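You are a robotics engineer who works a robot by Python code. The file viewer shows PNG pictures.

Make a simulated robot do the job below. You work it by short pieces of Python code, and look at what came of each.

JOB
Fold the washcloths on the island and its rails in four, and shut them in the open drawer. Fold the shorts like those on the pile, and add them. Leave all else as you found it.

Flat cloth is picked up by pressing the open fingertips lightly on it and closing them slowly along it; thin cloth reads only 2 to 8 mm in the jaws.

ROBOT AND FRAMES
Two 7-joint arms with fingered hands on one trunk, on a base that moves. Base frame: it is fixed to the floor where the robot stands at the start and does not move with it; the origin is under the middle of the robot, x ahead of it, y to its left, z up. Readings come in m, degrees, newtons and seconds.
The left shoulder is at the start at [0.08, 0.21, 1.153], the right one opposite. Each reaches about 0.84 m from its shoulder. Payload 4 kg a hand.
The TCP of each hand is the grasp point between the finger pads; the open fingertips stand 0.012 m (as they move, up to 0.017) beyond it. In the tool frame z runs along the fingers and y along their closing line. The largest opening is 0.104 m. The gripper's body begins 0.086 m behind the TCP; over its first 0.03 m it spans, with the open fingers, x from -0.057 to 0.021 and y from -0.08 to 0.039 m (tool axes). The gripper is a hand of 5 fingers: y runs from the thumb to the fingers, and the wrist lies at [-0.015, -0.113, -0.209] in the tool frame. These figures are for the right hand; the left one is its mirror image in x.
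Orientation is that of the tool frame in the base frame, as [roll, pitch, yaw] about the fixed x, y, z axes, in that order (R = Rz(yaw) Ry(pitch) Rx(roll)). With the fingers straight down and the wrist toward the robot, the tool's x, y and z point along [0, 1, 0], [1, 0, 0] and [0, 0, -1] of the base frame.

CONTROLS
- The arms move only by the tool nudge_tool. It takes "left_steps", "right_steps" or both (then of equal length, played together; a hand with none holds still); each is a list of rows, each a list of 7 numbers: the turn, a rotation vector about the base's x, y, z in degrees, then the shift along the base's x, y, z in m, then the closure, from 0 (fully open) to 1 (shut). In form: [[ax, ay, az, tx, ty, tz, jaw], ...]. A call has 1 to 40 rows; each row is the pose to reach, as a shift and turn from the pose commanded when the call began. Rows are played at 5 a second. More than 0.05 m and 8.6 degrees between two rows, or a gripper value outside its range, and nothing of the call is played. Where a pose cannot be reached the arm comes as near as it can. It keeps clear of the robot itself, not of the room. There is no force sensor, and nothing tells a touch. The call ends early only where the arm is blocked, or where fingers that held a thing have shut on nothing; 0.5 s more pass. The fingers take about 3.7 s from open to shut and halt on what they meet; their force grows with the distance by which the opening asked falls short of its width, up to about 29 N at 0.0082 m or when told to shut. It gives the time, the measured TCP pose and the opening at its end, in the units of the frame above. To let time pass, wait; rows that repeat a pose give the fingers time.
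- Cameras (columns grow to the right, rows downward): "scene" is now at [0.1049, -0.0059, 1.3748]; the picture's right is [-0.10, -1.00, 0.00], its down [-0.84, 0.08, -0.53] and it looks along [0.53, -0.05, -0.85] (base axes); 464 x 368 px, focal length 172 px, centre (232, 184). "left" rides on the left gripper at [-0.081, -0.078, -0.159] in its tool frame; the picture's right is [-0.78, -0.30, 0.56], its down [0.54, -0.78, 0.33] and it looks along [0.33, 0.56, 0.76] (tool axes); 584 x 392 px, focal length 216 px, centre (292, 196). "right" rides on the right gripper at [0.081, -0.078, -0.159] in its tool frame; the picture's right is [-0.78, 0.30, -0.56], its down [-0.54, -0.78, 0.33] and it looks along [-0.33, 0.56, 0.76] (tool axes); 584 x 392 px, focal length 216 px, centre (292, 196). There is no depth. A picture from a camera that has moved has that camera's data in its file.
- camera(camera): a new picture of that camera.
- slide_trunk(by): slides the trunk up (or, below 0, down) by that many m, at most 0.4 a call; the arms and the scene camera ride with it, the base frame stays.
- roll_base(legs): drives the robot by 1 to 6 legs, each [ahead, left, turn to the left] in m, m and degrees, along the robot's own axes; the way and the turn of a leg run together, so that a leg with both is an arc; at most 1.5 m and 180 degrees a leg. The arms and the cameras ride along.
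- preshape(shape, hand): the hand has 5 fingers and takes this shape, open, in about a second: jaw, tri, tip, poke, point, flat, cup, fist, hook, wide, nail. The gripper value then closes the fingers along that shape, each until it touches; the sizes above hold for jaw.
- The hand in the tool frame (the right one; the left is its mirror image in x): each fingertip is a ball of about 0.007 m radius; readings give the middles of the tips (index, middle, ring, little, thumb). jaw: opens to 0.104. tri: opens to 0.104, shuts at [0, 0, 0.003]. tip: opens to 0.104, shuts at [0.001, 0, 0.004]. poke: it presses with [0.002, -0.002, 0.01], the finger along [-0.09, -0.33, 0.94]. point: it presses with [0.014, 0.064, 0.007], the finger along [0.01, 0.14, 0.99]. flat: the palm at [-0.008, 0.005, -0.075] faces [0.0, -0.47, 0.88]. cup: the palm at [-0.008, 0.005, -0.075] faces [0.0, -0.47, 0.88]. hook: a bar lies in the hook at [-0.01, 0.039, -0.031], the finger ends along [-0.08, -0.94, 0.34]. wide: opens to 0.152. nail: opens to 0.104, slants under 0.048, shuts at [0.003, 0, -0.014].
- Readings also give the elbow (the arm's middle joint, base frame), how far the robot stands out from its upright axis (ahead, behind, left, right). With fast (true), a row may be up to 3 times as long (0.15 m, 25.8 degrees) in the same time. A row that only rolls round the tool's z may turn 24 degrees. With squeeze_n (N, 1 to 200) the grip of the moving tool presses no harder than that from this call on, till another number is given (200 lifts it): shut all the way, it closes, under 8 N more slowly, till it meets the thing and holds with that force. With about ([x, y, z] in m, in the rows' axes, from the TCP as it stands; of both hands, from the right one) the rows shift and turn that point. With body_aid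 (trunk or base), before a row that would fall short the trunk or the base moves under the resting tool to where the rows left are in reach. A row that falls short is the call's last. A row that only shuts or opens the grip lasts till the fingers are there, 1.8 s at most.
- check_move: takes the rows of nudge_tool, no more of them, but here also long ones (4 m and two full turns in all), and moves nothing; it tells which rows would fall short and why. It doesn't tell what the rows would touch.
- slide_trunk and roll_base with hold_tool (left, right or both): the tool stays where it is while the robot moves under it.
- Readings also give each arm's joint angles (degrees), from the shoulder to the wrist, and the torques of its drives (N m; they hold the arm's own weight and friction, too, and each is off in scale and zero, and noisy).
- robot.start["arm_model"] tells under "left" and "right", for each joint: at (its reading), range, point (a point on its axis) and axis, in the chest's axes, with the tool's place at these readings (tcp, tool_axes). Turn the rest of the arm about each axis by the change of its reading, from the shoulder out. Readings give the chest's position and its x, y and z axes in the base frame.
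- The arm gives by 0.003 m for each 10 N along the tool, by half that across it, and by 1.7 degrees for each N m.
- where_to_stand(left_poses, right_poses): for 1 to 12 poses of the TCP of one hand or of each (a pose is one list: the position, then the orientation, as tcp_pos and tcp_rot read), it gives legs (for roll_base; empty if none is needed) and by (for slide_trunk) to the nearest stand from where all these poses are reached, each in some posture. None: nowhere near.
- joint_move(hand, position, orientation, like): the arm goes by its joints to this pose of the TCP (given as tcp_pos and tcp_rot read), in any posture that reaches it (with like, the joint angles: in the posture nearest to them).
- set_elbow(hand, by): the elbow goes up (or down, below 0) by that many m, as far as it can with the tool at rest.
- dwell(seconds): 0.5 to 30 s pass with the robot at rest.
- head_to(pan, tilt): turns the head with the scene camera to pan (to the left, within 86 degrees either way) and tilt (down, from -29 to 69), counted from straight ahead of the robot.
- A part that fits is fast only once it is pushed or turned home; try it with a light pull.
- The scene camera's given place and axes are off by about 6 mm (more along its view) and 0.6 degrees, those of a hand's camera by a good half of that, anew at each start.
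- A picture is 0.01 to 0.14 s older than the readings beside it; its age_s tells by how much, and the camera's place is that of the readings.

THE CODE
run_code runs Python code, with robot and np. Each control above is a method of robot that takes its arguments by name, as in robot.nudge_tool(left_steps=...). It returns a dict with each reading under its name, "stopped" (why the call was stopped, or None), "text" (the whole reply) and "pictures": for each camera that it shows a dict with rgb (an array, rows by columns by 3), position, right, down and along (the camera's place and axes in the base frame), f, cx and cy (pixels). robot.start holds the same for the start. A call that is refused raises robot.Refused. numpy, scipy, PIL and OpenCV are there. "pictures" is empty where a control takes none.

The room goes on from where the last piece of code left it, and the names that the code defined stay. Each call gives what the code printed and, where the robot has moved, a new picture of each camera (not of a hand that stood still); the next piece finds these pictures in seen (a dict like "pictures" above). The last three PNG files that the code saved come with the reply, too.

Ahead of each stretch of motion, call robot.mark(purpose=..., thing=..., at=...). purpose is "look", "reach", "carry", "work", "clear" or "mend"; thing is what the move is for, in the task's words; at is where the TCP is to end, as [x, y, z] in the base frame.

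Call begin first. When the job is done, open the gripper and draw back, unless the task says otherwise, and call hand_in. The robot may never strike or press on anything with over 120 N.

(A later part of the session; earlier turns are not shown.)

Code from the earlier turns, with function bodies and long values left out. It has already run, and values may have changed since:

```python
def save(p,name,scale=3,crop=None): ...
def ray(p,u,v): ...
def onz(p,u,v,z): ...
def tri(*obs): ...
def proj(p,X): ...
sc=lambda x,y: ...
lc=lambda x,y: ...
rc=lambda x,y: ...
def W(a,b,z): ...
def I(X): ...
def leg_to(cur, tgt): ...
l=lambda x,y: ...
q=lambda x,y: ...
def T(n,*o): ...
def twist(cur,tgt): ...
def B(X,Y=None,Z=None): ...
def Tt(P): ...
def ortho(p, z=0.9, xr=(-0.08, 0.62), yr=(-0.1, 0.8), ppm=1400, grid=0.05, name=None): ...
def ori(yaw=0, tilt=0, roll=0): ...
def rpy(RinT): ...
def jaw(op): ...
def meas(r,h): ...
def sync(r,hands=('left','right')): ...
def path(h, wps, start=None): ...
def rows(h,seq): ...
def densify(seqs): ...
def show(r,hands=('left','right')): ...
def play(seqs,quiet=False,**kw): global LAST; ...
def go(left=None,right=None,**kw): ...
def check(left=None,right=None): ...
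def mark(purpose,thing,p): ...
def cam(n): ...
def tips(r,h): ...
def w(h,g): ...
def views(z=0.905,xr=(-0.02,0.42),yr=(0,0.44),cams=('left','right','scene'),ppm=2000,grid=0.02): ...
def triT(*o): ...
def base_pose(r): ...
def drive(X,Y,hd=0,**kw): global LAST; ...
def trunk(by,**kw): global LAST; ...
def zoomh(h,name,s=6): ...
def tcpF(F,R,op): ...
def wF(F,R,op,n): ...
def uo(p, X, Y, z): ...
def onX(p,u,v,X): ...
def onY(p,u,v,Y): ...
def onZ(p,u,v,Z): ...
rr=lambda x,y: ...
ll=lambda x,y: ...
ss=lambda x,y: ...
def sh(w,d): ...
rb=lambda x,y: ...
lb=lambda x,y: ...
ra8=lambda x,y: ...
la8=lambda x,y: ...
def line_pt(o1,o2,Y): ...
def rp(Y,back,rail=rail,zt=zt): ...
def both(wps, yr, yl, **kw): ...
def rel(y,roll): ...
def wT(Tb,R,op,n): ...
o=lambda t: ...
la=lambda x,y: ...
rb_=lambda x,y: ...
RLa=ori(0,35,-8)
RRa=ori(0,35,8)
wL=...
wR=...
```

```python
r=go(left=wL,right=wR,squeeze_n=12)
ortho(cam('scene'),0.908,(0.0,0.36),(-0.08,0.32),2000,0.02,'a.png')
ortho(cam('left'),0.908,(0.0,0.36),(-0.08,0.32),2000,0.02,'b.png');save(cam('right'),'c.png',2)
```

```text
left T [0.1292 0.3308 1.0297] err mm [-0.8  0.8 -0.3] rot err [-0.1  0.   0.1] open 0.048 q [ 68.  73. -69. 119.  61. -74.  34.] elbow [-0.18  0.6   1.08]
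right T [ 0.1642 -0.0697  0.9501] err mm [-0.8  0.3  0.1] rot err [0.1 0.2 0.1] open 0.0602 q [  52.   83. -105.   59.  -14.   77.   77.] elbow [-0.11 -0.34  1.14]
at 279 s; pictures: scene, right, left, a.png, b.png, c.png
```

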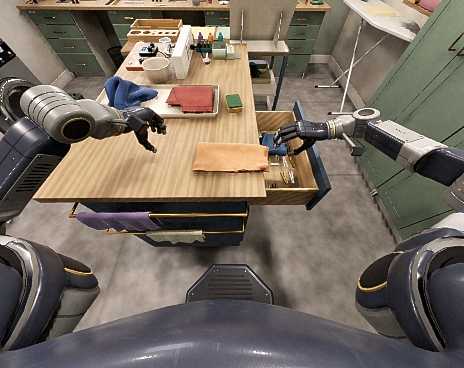

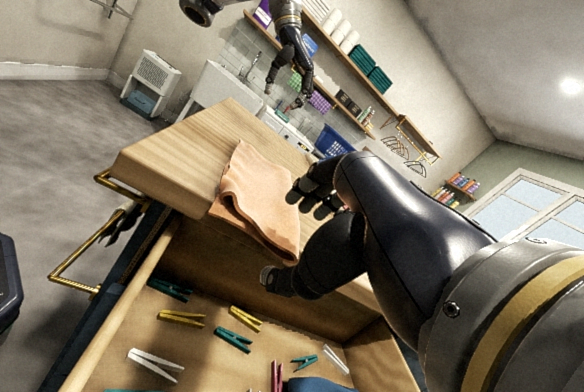

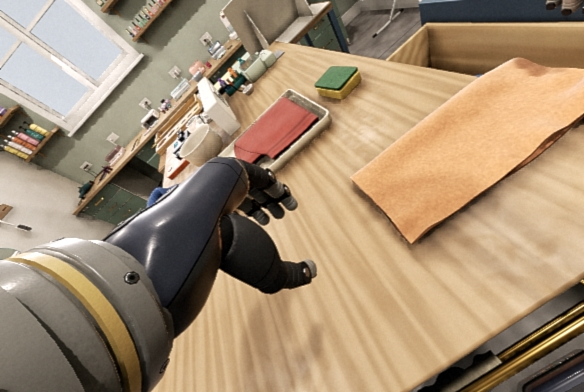

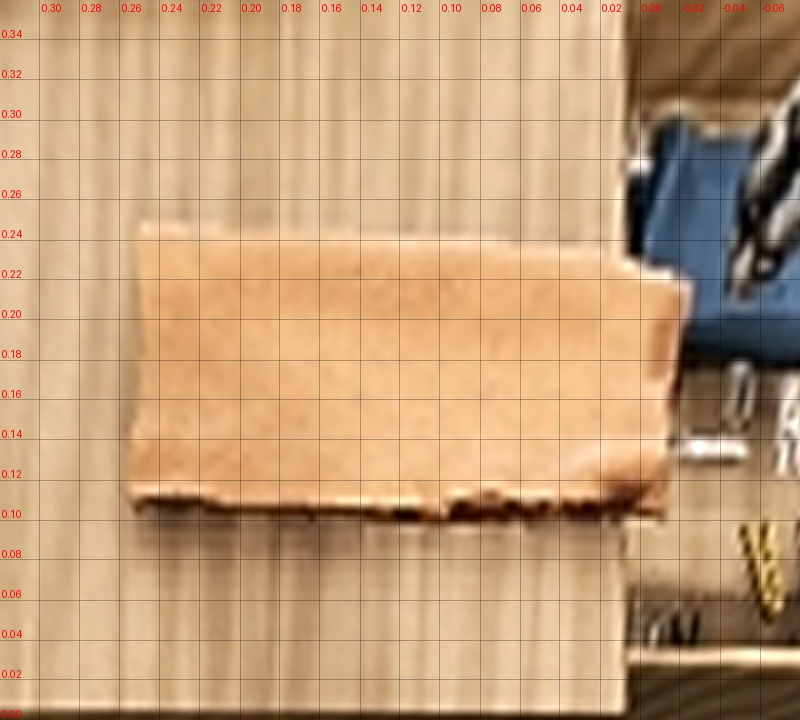

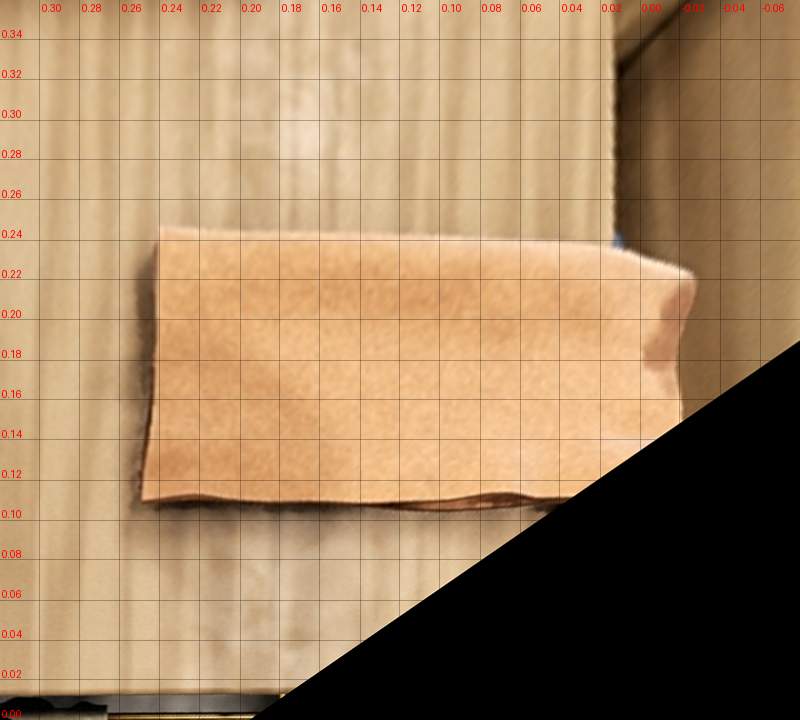

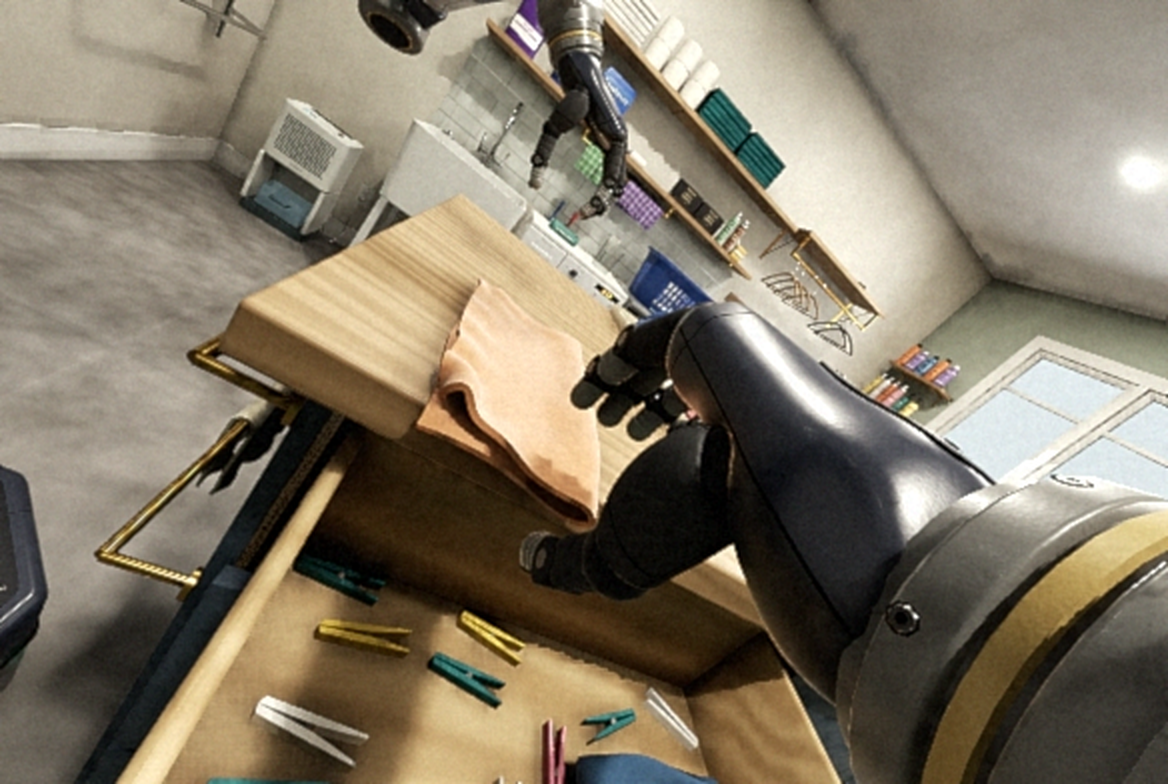

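```python
R_=cam('right');L=cam('left');S=cam('scene')
save(R_,'a.png',7,(190,130,330,290))
save(L,'b.png',6,(440,30,584,180))
for nm,uv in (('near bottom corner',(209,215)),('spine end',(294,262)),('mid',(256,237))):
    print(nm,[onY(R_,*uv,y).round(3) for y in (-0.015,-0.025)])
```

```text
near bottom corner [array([ 0.104, -0.015,  0.891]), array([ 0.102, -0.025,  0.898])]
spine end [array([ 0.226, -0.015,  0.889]), array([ 0.218, -0.025,  0.896])]
mid [array([ 0.162, -0.015,  0.895]), array([ 0.158, -0.025,  0.902])]
at 279 s; pictures: a.png, b.png
```

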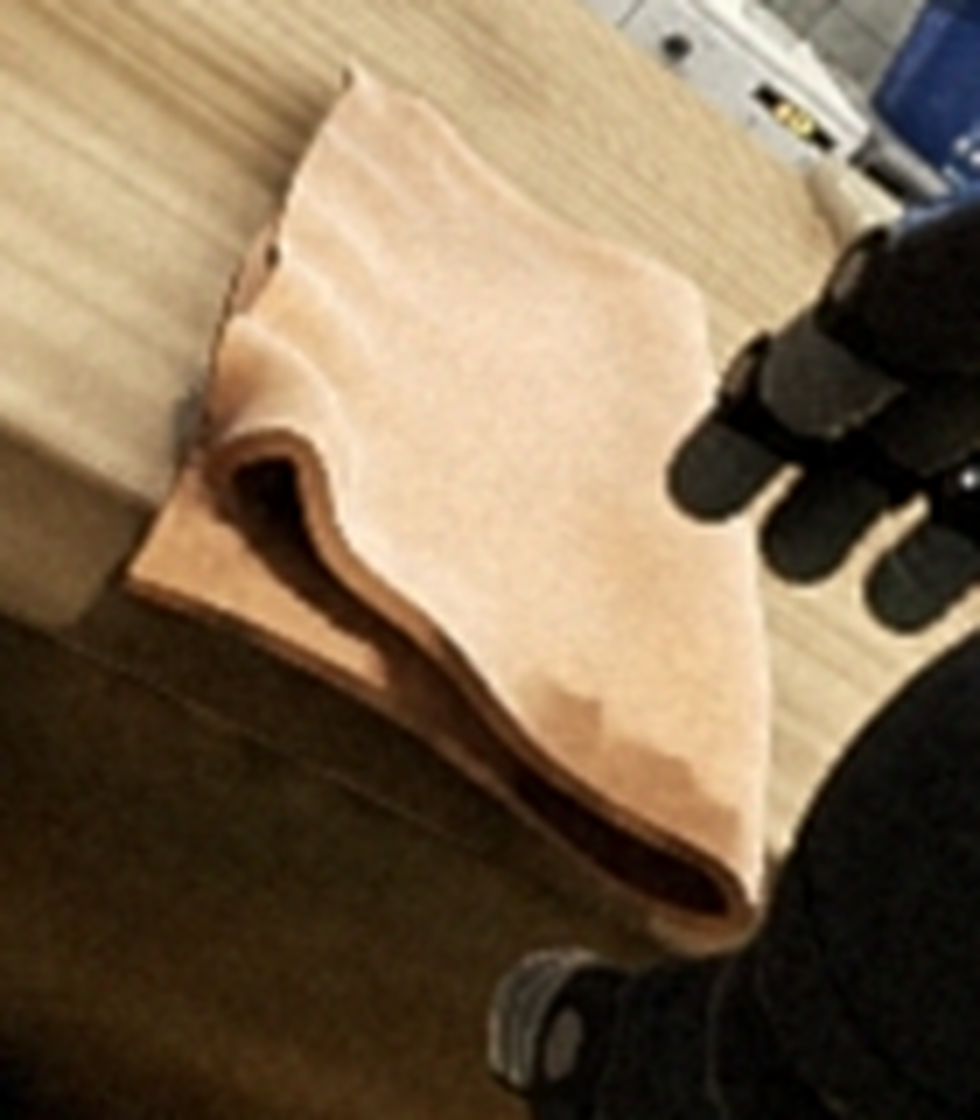

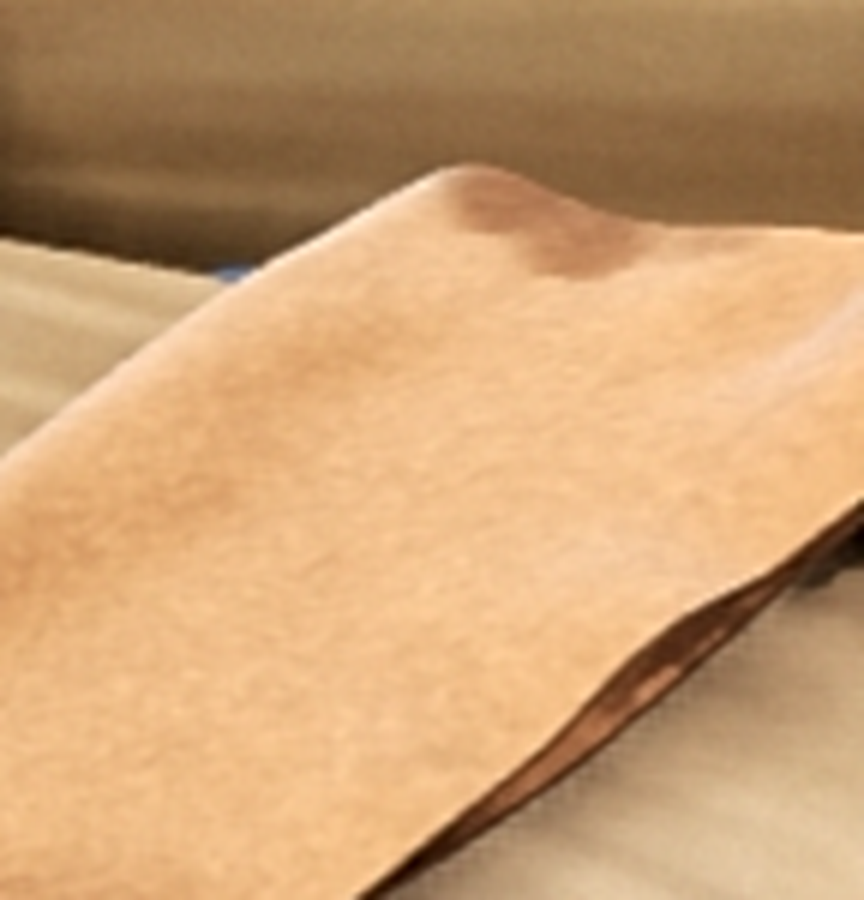

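```python
R9=ori(90,38,0)
mark('reach','orange washcloth',(0.157,0.0,0.91))
wR=[wT((0.157,-0.05,0.886),R9,0.058,4),wT((0.157,-0.03,0.879),R9,0.056,2),wT((0.157,-0.010,0.880),R9,0.052,3)]
r=go(right=wR,squeeze_n=12)
print(tips(r,'right').round(4))
save(cam('right'),'a.png',5,(180,130,380,310)); save(cam('left'),'b.png',4,(380,0,584,200))
```

```text
right T [0.1551 0.0139 0.9028] err mm [-1.9 -0.3  0.1] rot err [ 0.3 -0.1  0. ] open 0.0517 q [  46.   75. -106.   62.  -15.   68.   73.] elbow [-0.09 -0.31  1.1 ]
[[ 0.1493  0.0416  0.9192]
 [ 0.1662  0.0422  0.9196]
 [ 0.1829  0.0411  0.9239]
 [ 0.1966  0.0351  0.9347]
 [ 0.1551 -0.0117  0.8793]]
at 282 s; pictures: scene, right, a.png, b.png
```

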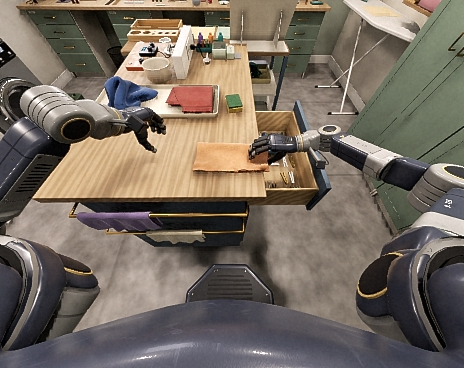

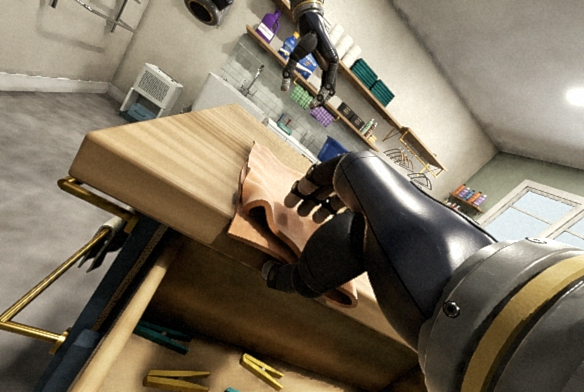

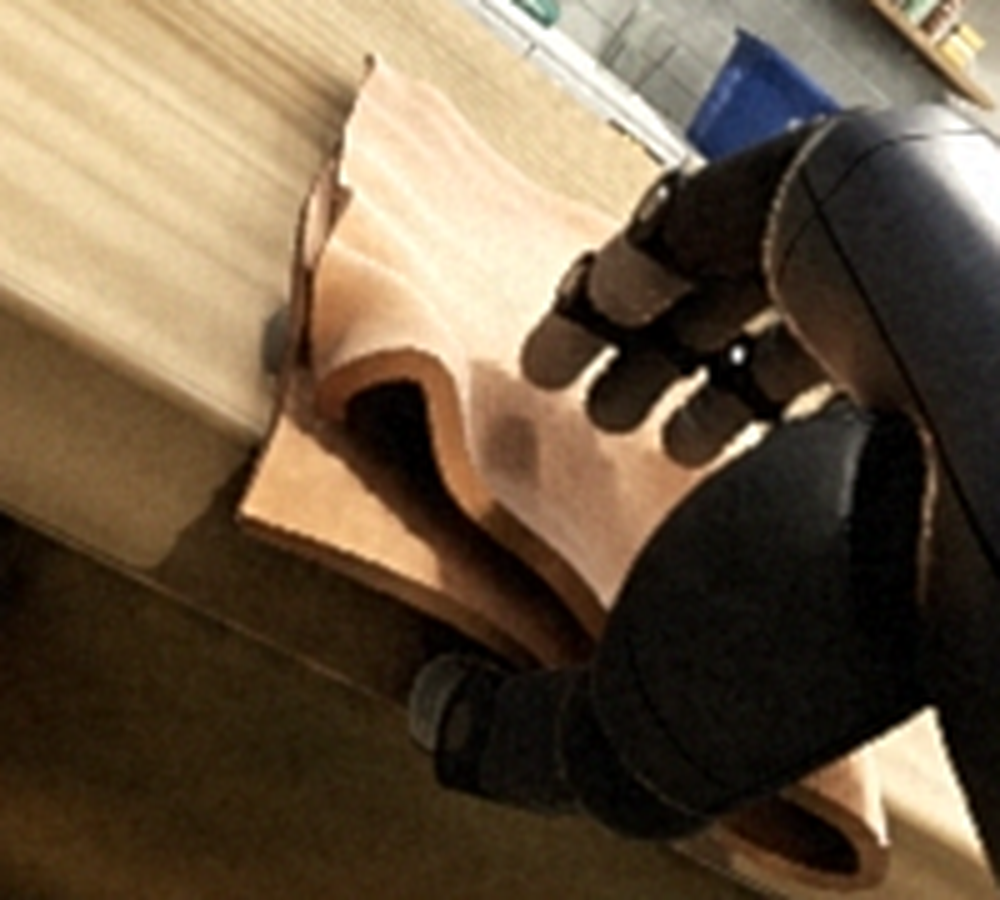

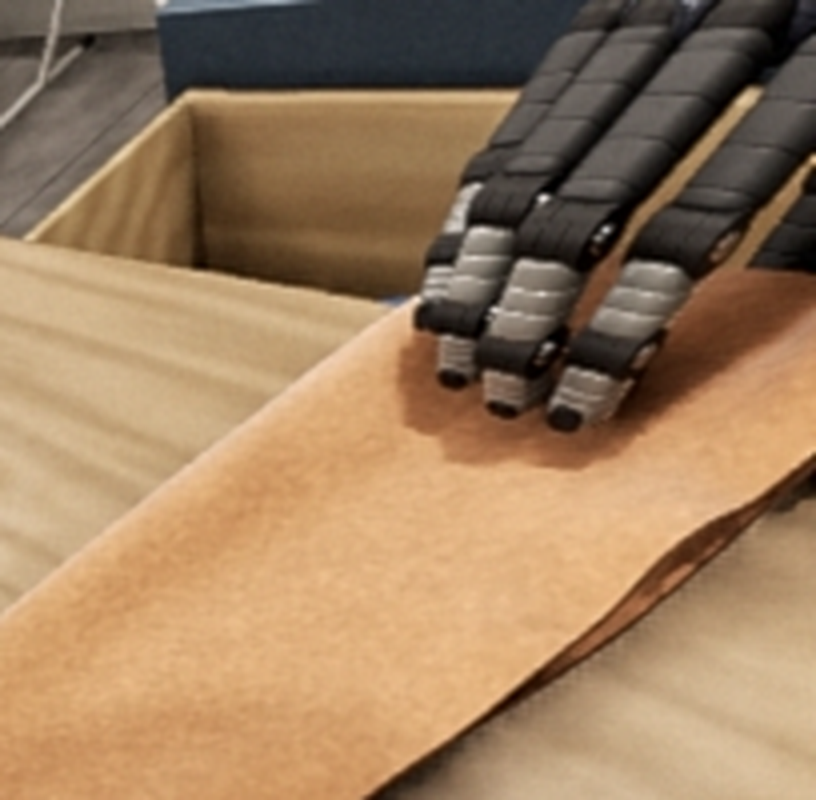

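```python
mark('work','orange washcloth',(0.16,0.2,0.93))
w3=wT((0.157,-0.005,0.902),R9,0.008,3)
wR=[wT((0.157,-0.006,0.8885),R9,0.030,5),wT((0.157,-0.005,0.8945),R9,0.018,3),w3,(w3[0]+[0,0,0.001],R9,1,2),(None,None,1,1),((0.158,0.018,0.955),ori(90,34,0),1,5)]
r=go(right=wR,squeeze_n=12)
save(cam('right'),'a.png',5,(180,130,380,310)); save(cam('left'),'b.png',3,(330,0,584,260))
```

```text
right T [0.1564 0.0183 0.9553] err mm [-1.6  0.3  0.3] rot err [0.4 0.3 0.1] open 0.0097 q [  47.   83. -104.   68.  -15.   64.   81.] elbow [-0.09 -0.32  1.14]
at 287 s; pictures: scene, right, a.png, b.png
```

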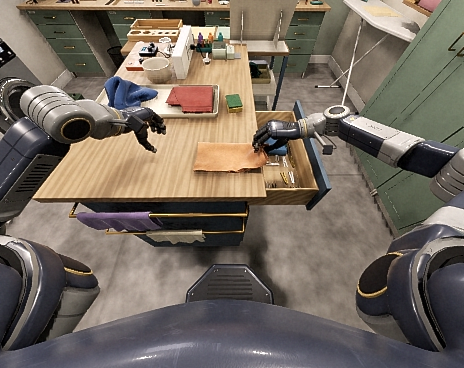

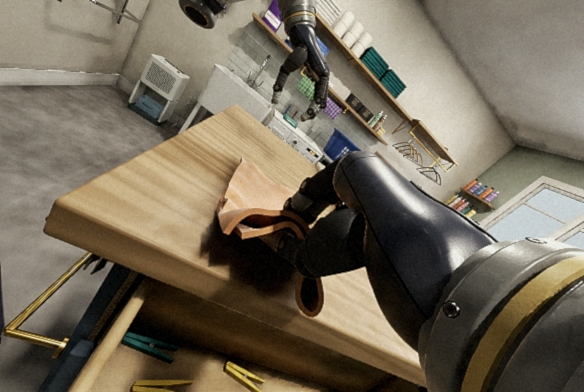

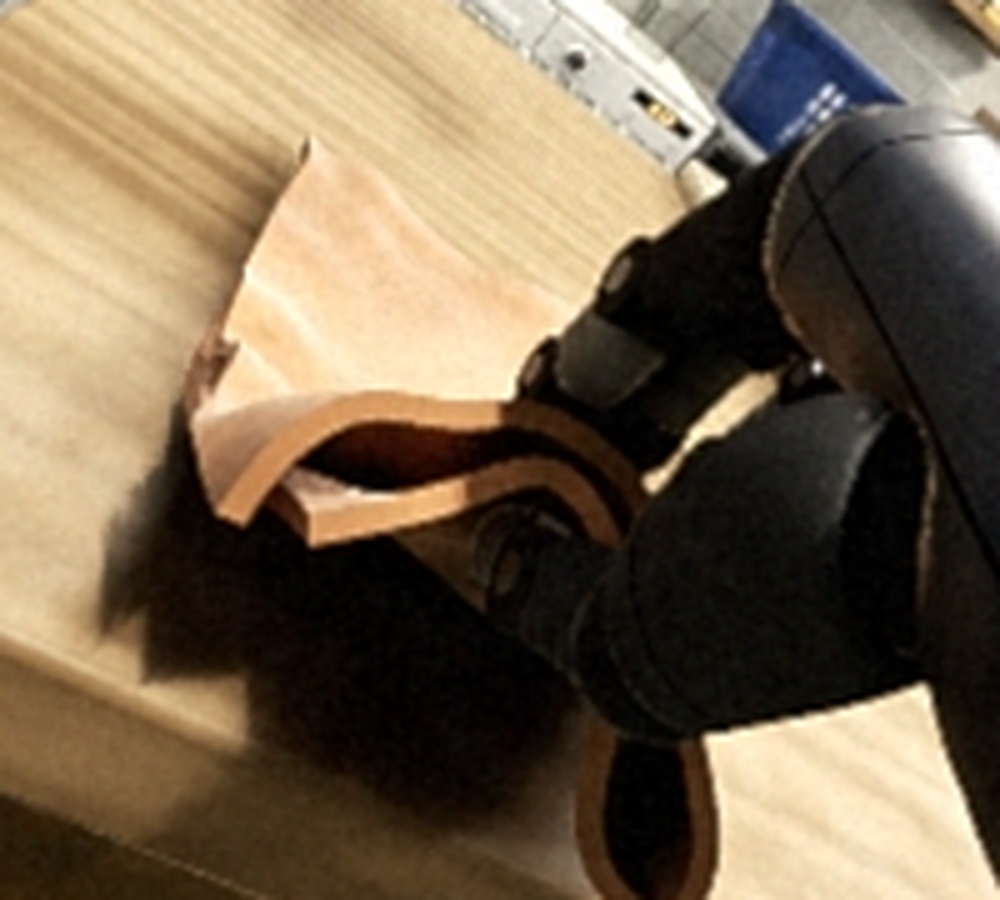

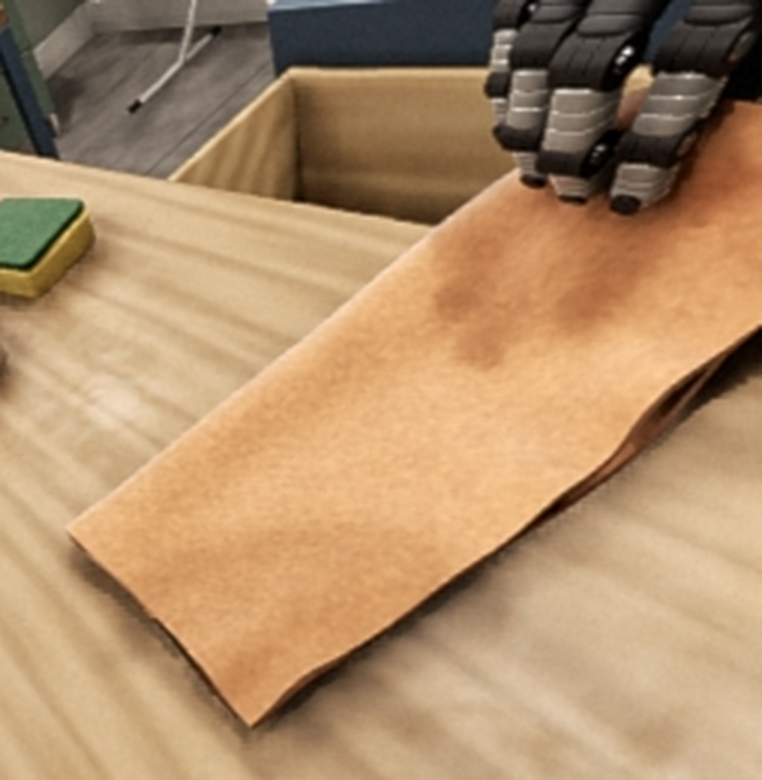

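```python
wR=[((0.160,0.06,0.987),ori(90,22,0),1,4),((0.164,0.115,0.997),ori(90,8,0),1,4),((0.167,0.163,0.977),ori(90,-5,0),1,4),((0.169,0.19,0.942),ori(90,-14,0),1,4)]
check(right=wR)
r=go(right=wR,squeeze_n=12)
ortho(cam('scene'),0.912,(0.06,0.30),(0.04,0.30),3000,0.02,'a.png')
save(cam('left'),'b.png',3,(280,0,584,300));save(cam('right'),'c.png',3,(150,130,450,392))
```

```text
every row is in reach
right fingertips at the last pose, as now bent (base frame): [[0.916, 0.244, 0.936], [0.92, 0.227, 0.937], [0.922, 0.211, 0.94], [0.93, 0.197, 0.952], [0.902, 0.235, 0.943]]
right T [0.1673 0.1907 0.9423] err mm [-1.7  0.7  0.3] rot err [ 0.2  0.2 -0.1] open 0.0067 q [  -2.  106. -123.   57.  -39.   57.  132.] elbow [ 0.01 -0.1   1.27]
at 291 s; pictures: scene, right, a.png, b.png, c.png
```

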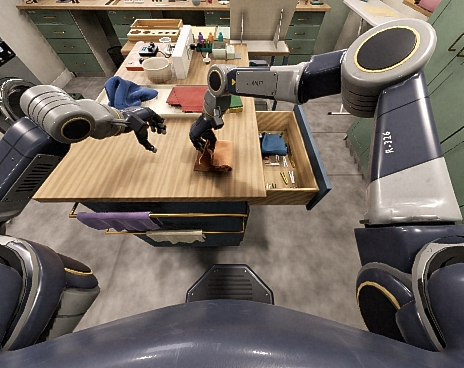

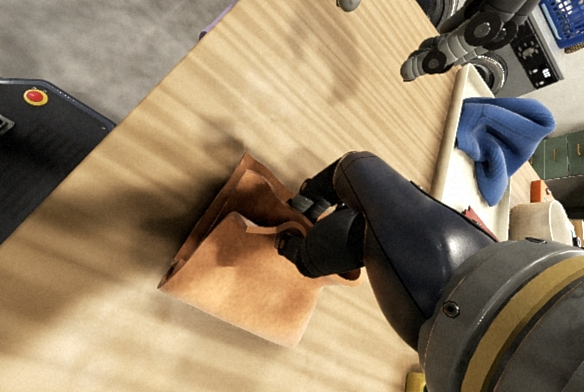

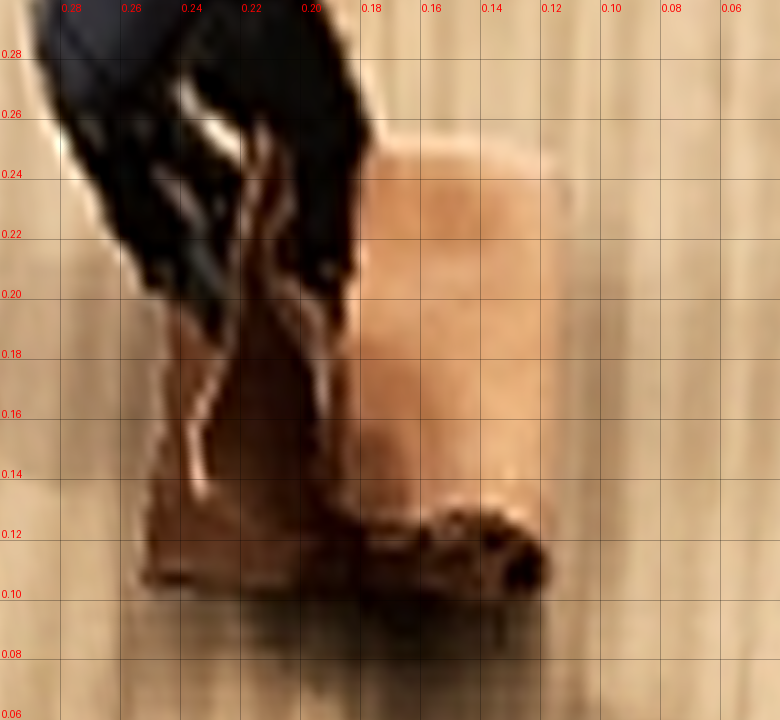

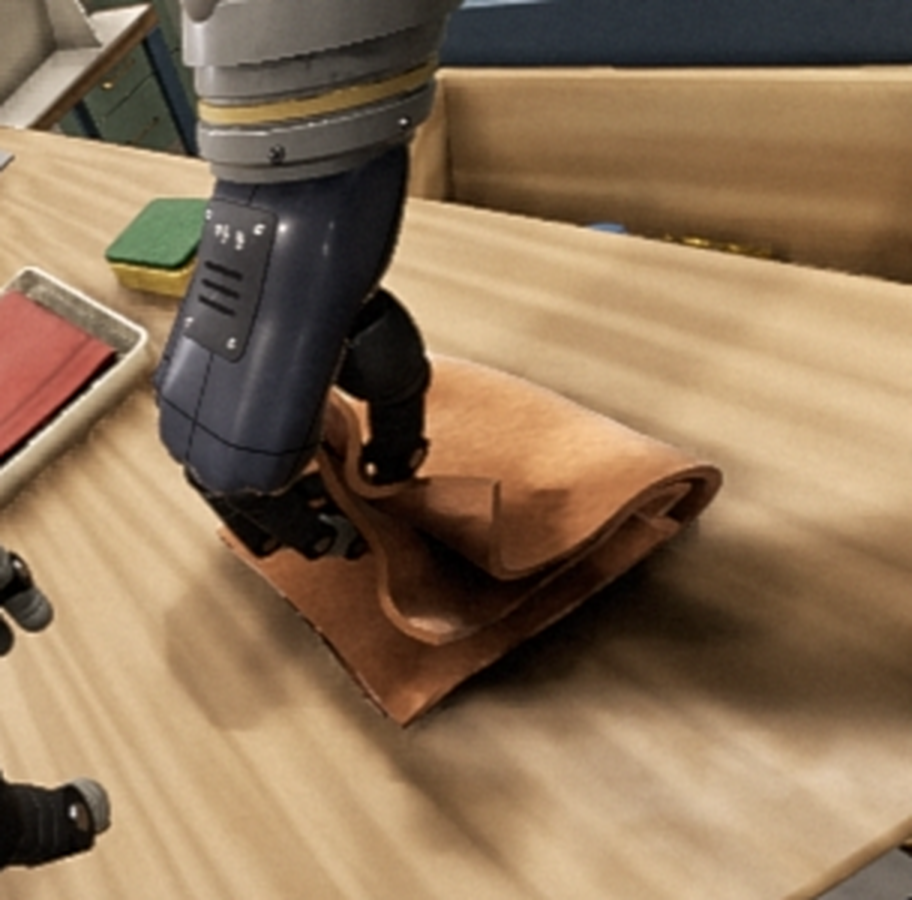

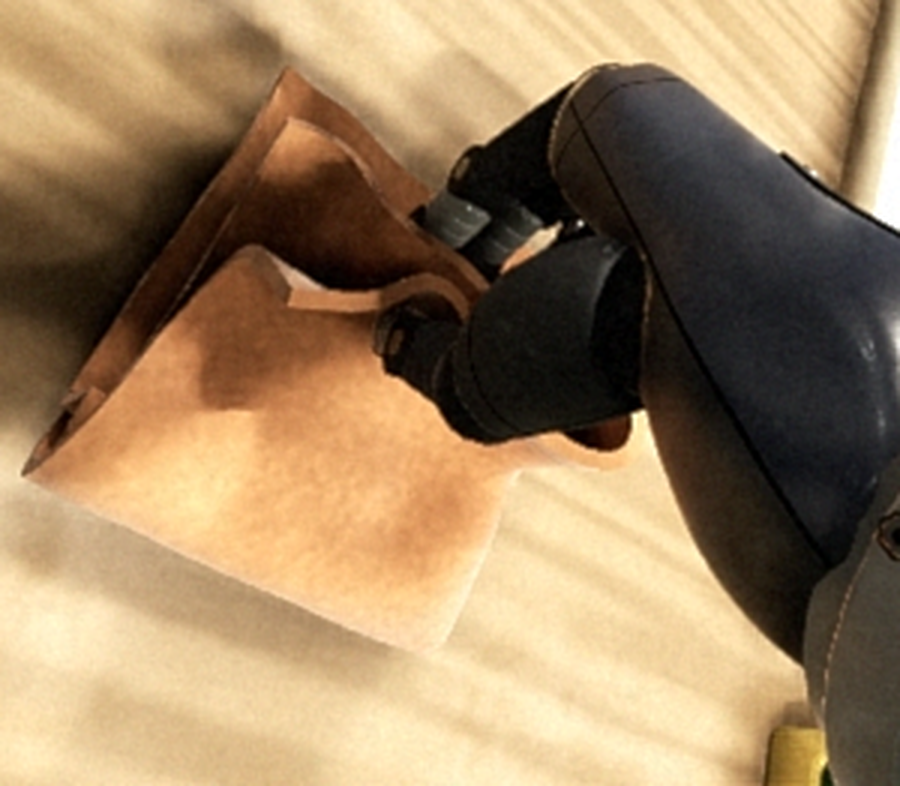

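```python
Rm=ori(90,-12,0)
mark('clear','orange washcloth',(0.172,0.12,0.985))
wR=[wT((0.169,0.182,0.937),Rm,0.016,3),wT((0.169,0.190,0.933),Rm,0.030,3),wT((0.169,0.215,0.931),ori(90,-9,0),0.034,3),wT((0.169,0.245,0.932),ori(90,-6,0),0.034,3),wT((0.169,0.252,0.965),ori(90,-3,0),0.036,3),((0.171,0.20,0.995),ori(90,5,0),jaw(0.055),4),((0.172,0.12,0.985),ori(90,13,0),jaw(0.07),5)]
wL=[((0.12,0.375,1.03),ori(-12,10,-4),None,6)]
check(left=wL+[(None,None,None,1)]*6,right=wR)
```

```text
every row is in reach
left fingertips at the last pose, as now bent (base frame): [[1.072, 0.293, 1.032], [1.089, 0.294, 1.031], [1.106, 0.294, 1.034], [1.122, 0.295, 1.045], [1.077, 0.358, 1.022]]
right fingertips at the last pose, as now bent (base frame): [[0.851, 0.224, 0.984], [0.853, 0.208, 0.984], [0.854, 0.192, 0.986], [0.856, 0.176, 0.998], [0.835, 0.215, 0.982]]
at 291 s; pictures: scene
```

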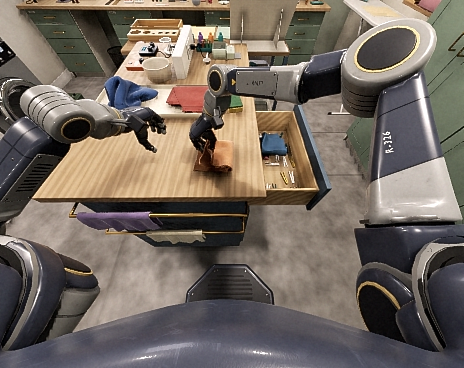

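```python
wL=[((0.10,0.41,1.03),ori(-14,10,-4),None,7)]
r=go(left=wL,right=wR,squeeze_n=12)
ortho(cam('right'),0.912,(0.06,0.30),(0.04,0.30),3000,0.02,'a.png')
save(cam('left'),'b.png',3,(280,0,584,300));save(cam('right'),'c.png',3,(100,80,400,342))
```

```text
left T [0.0993 0.4103 1.0299] err mm [-0.7  0.3 -0.1] rot err [-0.1  0.   0.2] open 0.048 q [ 84.  70. -66. 117.  74. -73.  14.] elbow [-0.26  0.61  1.06]
right T [0.1701 0.1207 0.9855] err mm [-1.9  0.7  0.5] rot err [-0.   0.1  0.2] open 0.069 q [  27.   99. -105.   71.  -30.   52.  110.] elbow [-0.03 -0.24  1.23]
at 297 s; pictures: scene, right, left, a.png, b.png, c.png
```

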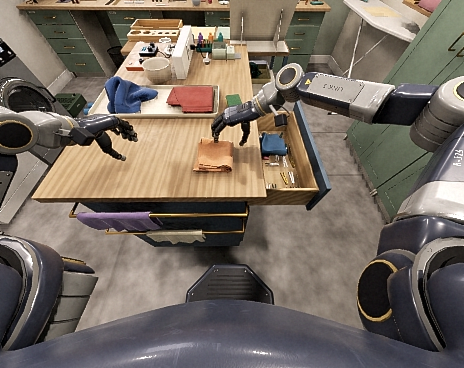

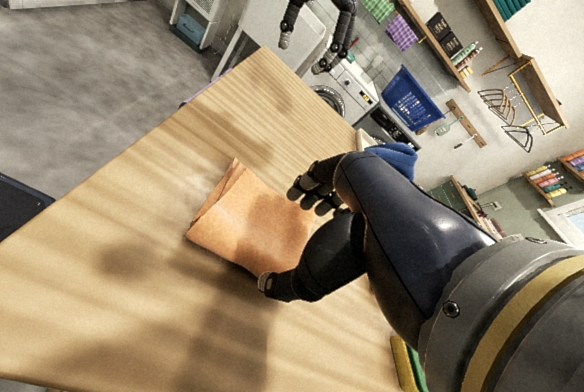

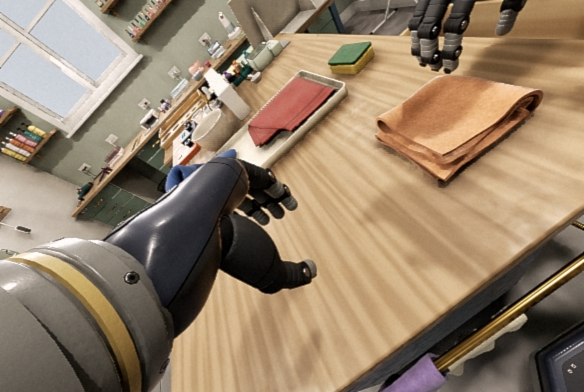

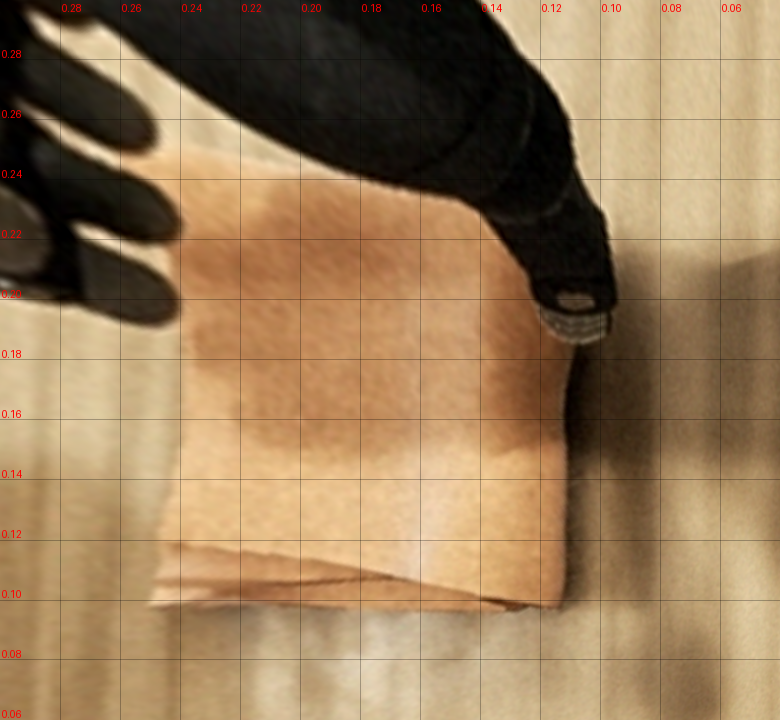

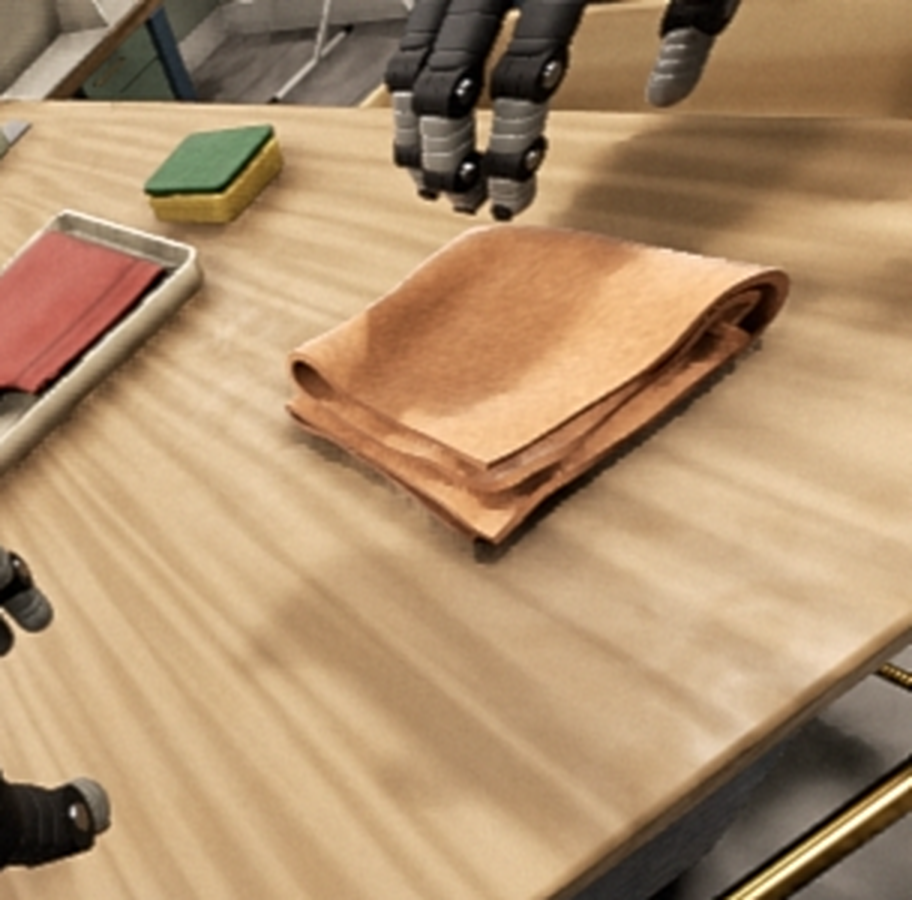

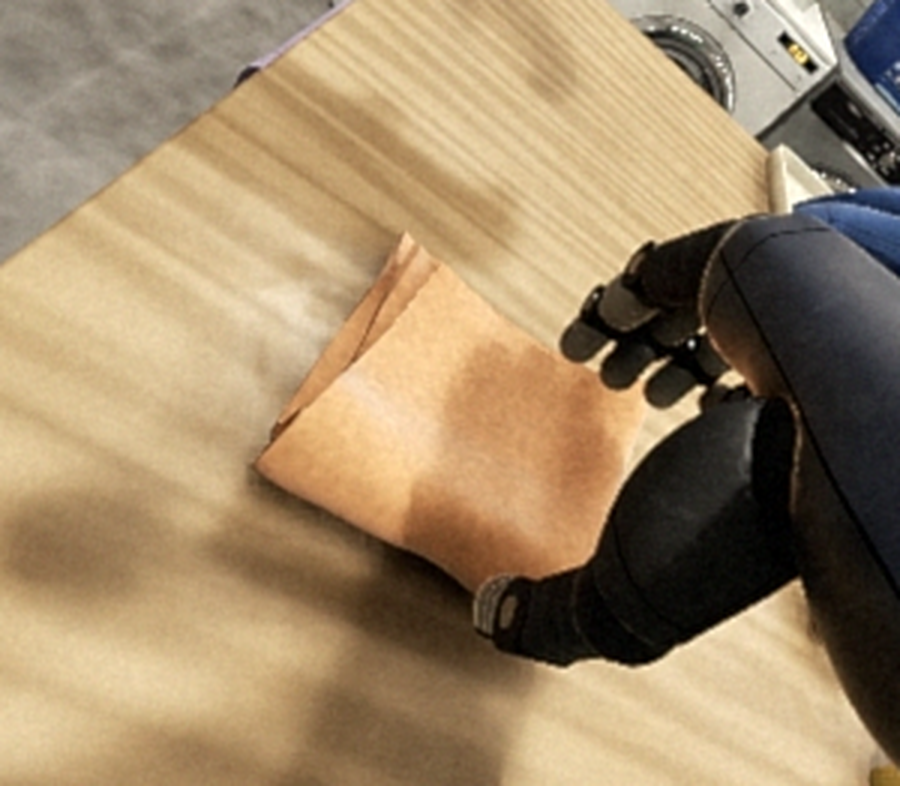

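```python
def pickspine(X,Ys,inn=0.055,zf=0.922,yaw=90):
    Yf=Ys+inn; out=[]
    for op,n in ((0.06,None),(0.04,5),(0.025,4),(0.016,3)):
        t=np.degrees(np.arcsin((zf-0.9072+0.001)/(op+0.014)))
        out.append(wF((X,Yf,zf),ori(yaw,t,0),op,n))
    return out
ws=pickspine(0.168,0.108)
for w_ in ws: print(w_[0].round(4), (w_[0]+w_[1].apply([0,-((1-w_[2])*0.104/2+0.007),0.003])).round(4))
mark('reach','orange washcloth',ws[-1][0])
r=go(right=[(ws[0][0]+[0,-0.002,0.02],ws[0][1],ws[0][2],4),(ws[0][0],ws[0][1],ws[0][2],3)]+ws[1:]+[(ws[-1][0]+[0,0,0.002],ws[-1][1],1,2),(None,None,1,1)],squeeze_n=12)
print(tips(r,'right').round(4))
save(cam('left'),'b.png',4,(340,0,584,220));save(cam('right'),'c.png',3,(100,80,400,342))
```

```text
[0.168 0.126 0.918] [0.168  0.0905 0.9072]
[0.168  0.136  0.9179] [0.168  0.1111 0.9072]
[0.168  0.1436 0.9178] [0.168  0.1269 0.9071]
[0.168  0.1481 0.9175] [0.168  0.137  0.9071]
right T [0.1665 0.1484 0.9193] err mm [-1.5  0.3 -0.2] rot err [-0.1 -0.2  0.1] open 0.02 q [ 30.  76. -99.  67. -27.  50.  90.] elbow [-0.04 -0.26  1.1 ]
[[0.1604 0.1648 0.9245]
 [0.1775 0.1657 0.9272]
 [0.1935 0.1617 0.927 ]
 [0.2097 0.155  0.9375]
 [0.1652 0.142  0.9151]]
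at 302 s; pictures: scene, right, b.png, c.png
```

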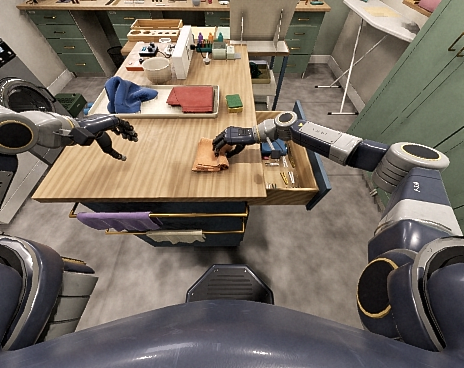

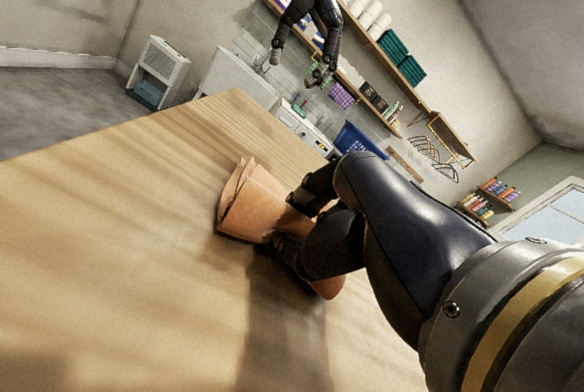

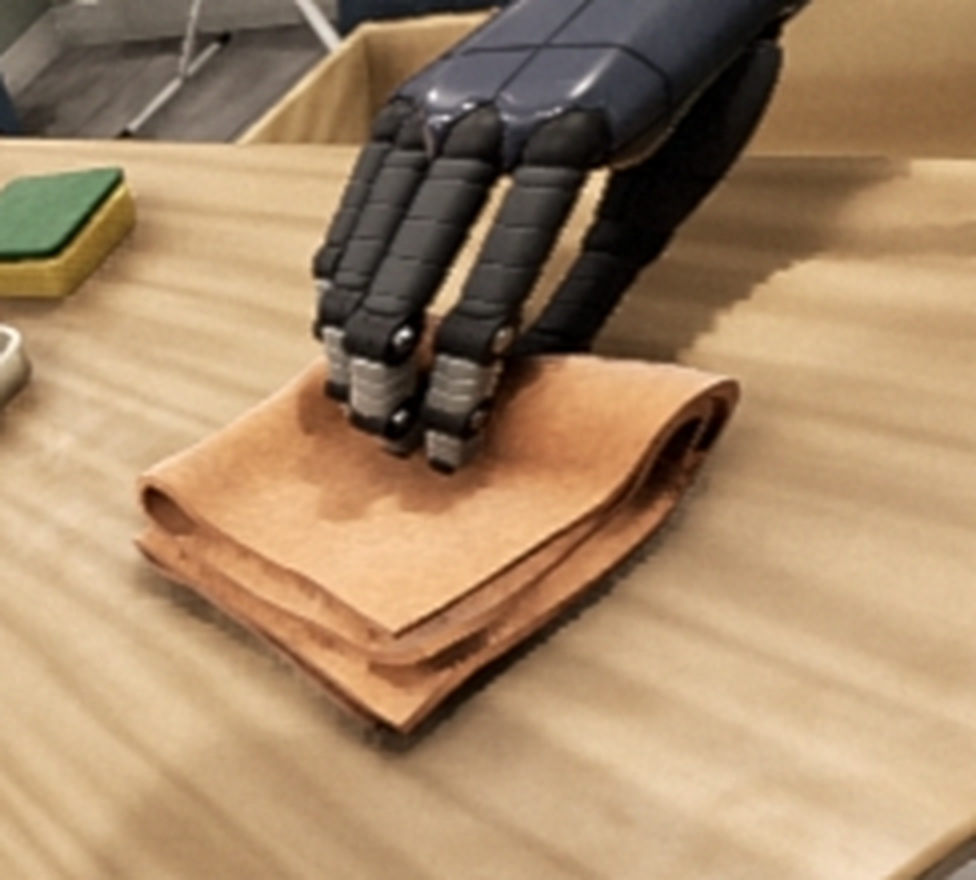

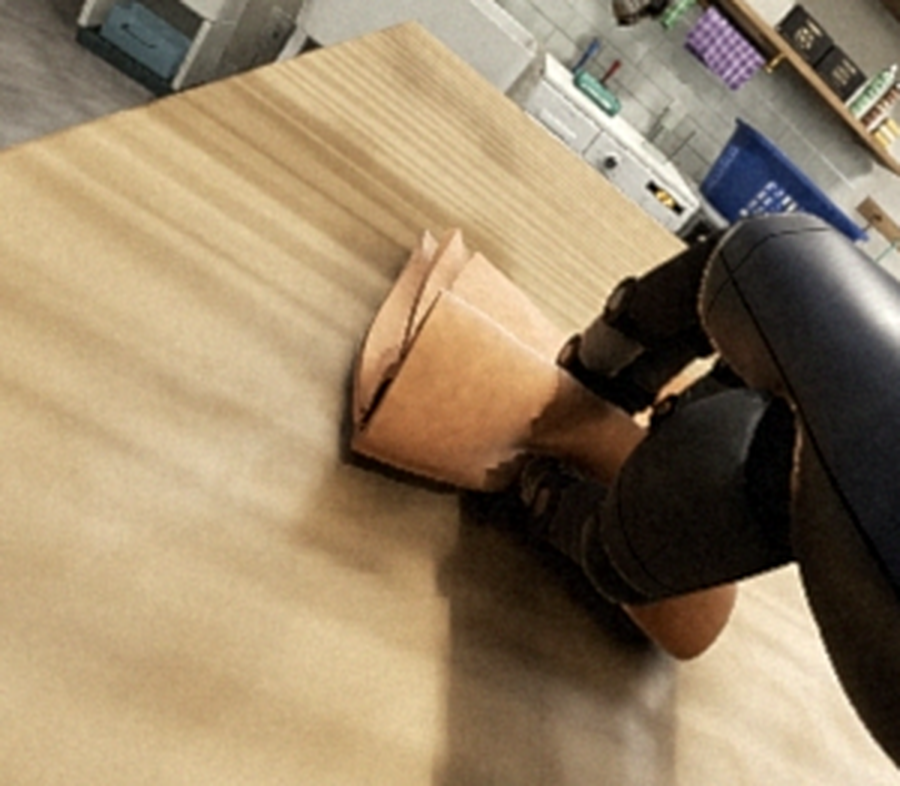

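```python
mark('carry','orange washcloth',(0.232,-0.11,0.735))
wR=[((0.168,0.155,0.965),ori(90,32,0),1,4),((0.185,0.13,1.04),ori(78,34,0),1,5),((0.25,-0.02,1.05),ori(35,32,3),1,8),((0.305,-0.108,0.96),ori(0,30,6),1,8)]
check(right=wR+[((0.30,-0.108,0.81),ori(0,28,6),1,8),((0.232,-0.108,0.735),ori(0,10,6),1,8)])
r=go(right=wR,squeeze_n=12)
save(cam('scene'),'a.png',5,(220,90,360,220));save(cam('right'),'c.png',2)
```

```text
every row is in reach
right fingertips at the last pose, as now bent (base frame): [[0.644, 0.09, 0.735], [0.628, 0.085, 0.734], [0.61, 0.083, 0.734], [0.594, 0.082, 0.745], [0.633, 0.113, 0.734]]
right T [ 0.3033 -0.1085  0.9596] err mm [-1.7 -0.5 -0.4] rot err [ 0.  -0.4  0.1] open 0.0135 q [  10.   31.   -3.   91. -164.   55.  173.] elbow [-0.15 -0.12  0.91]
at 310 s; pictures: scene, right, a.png, c.png
```

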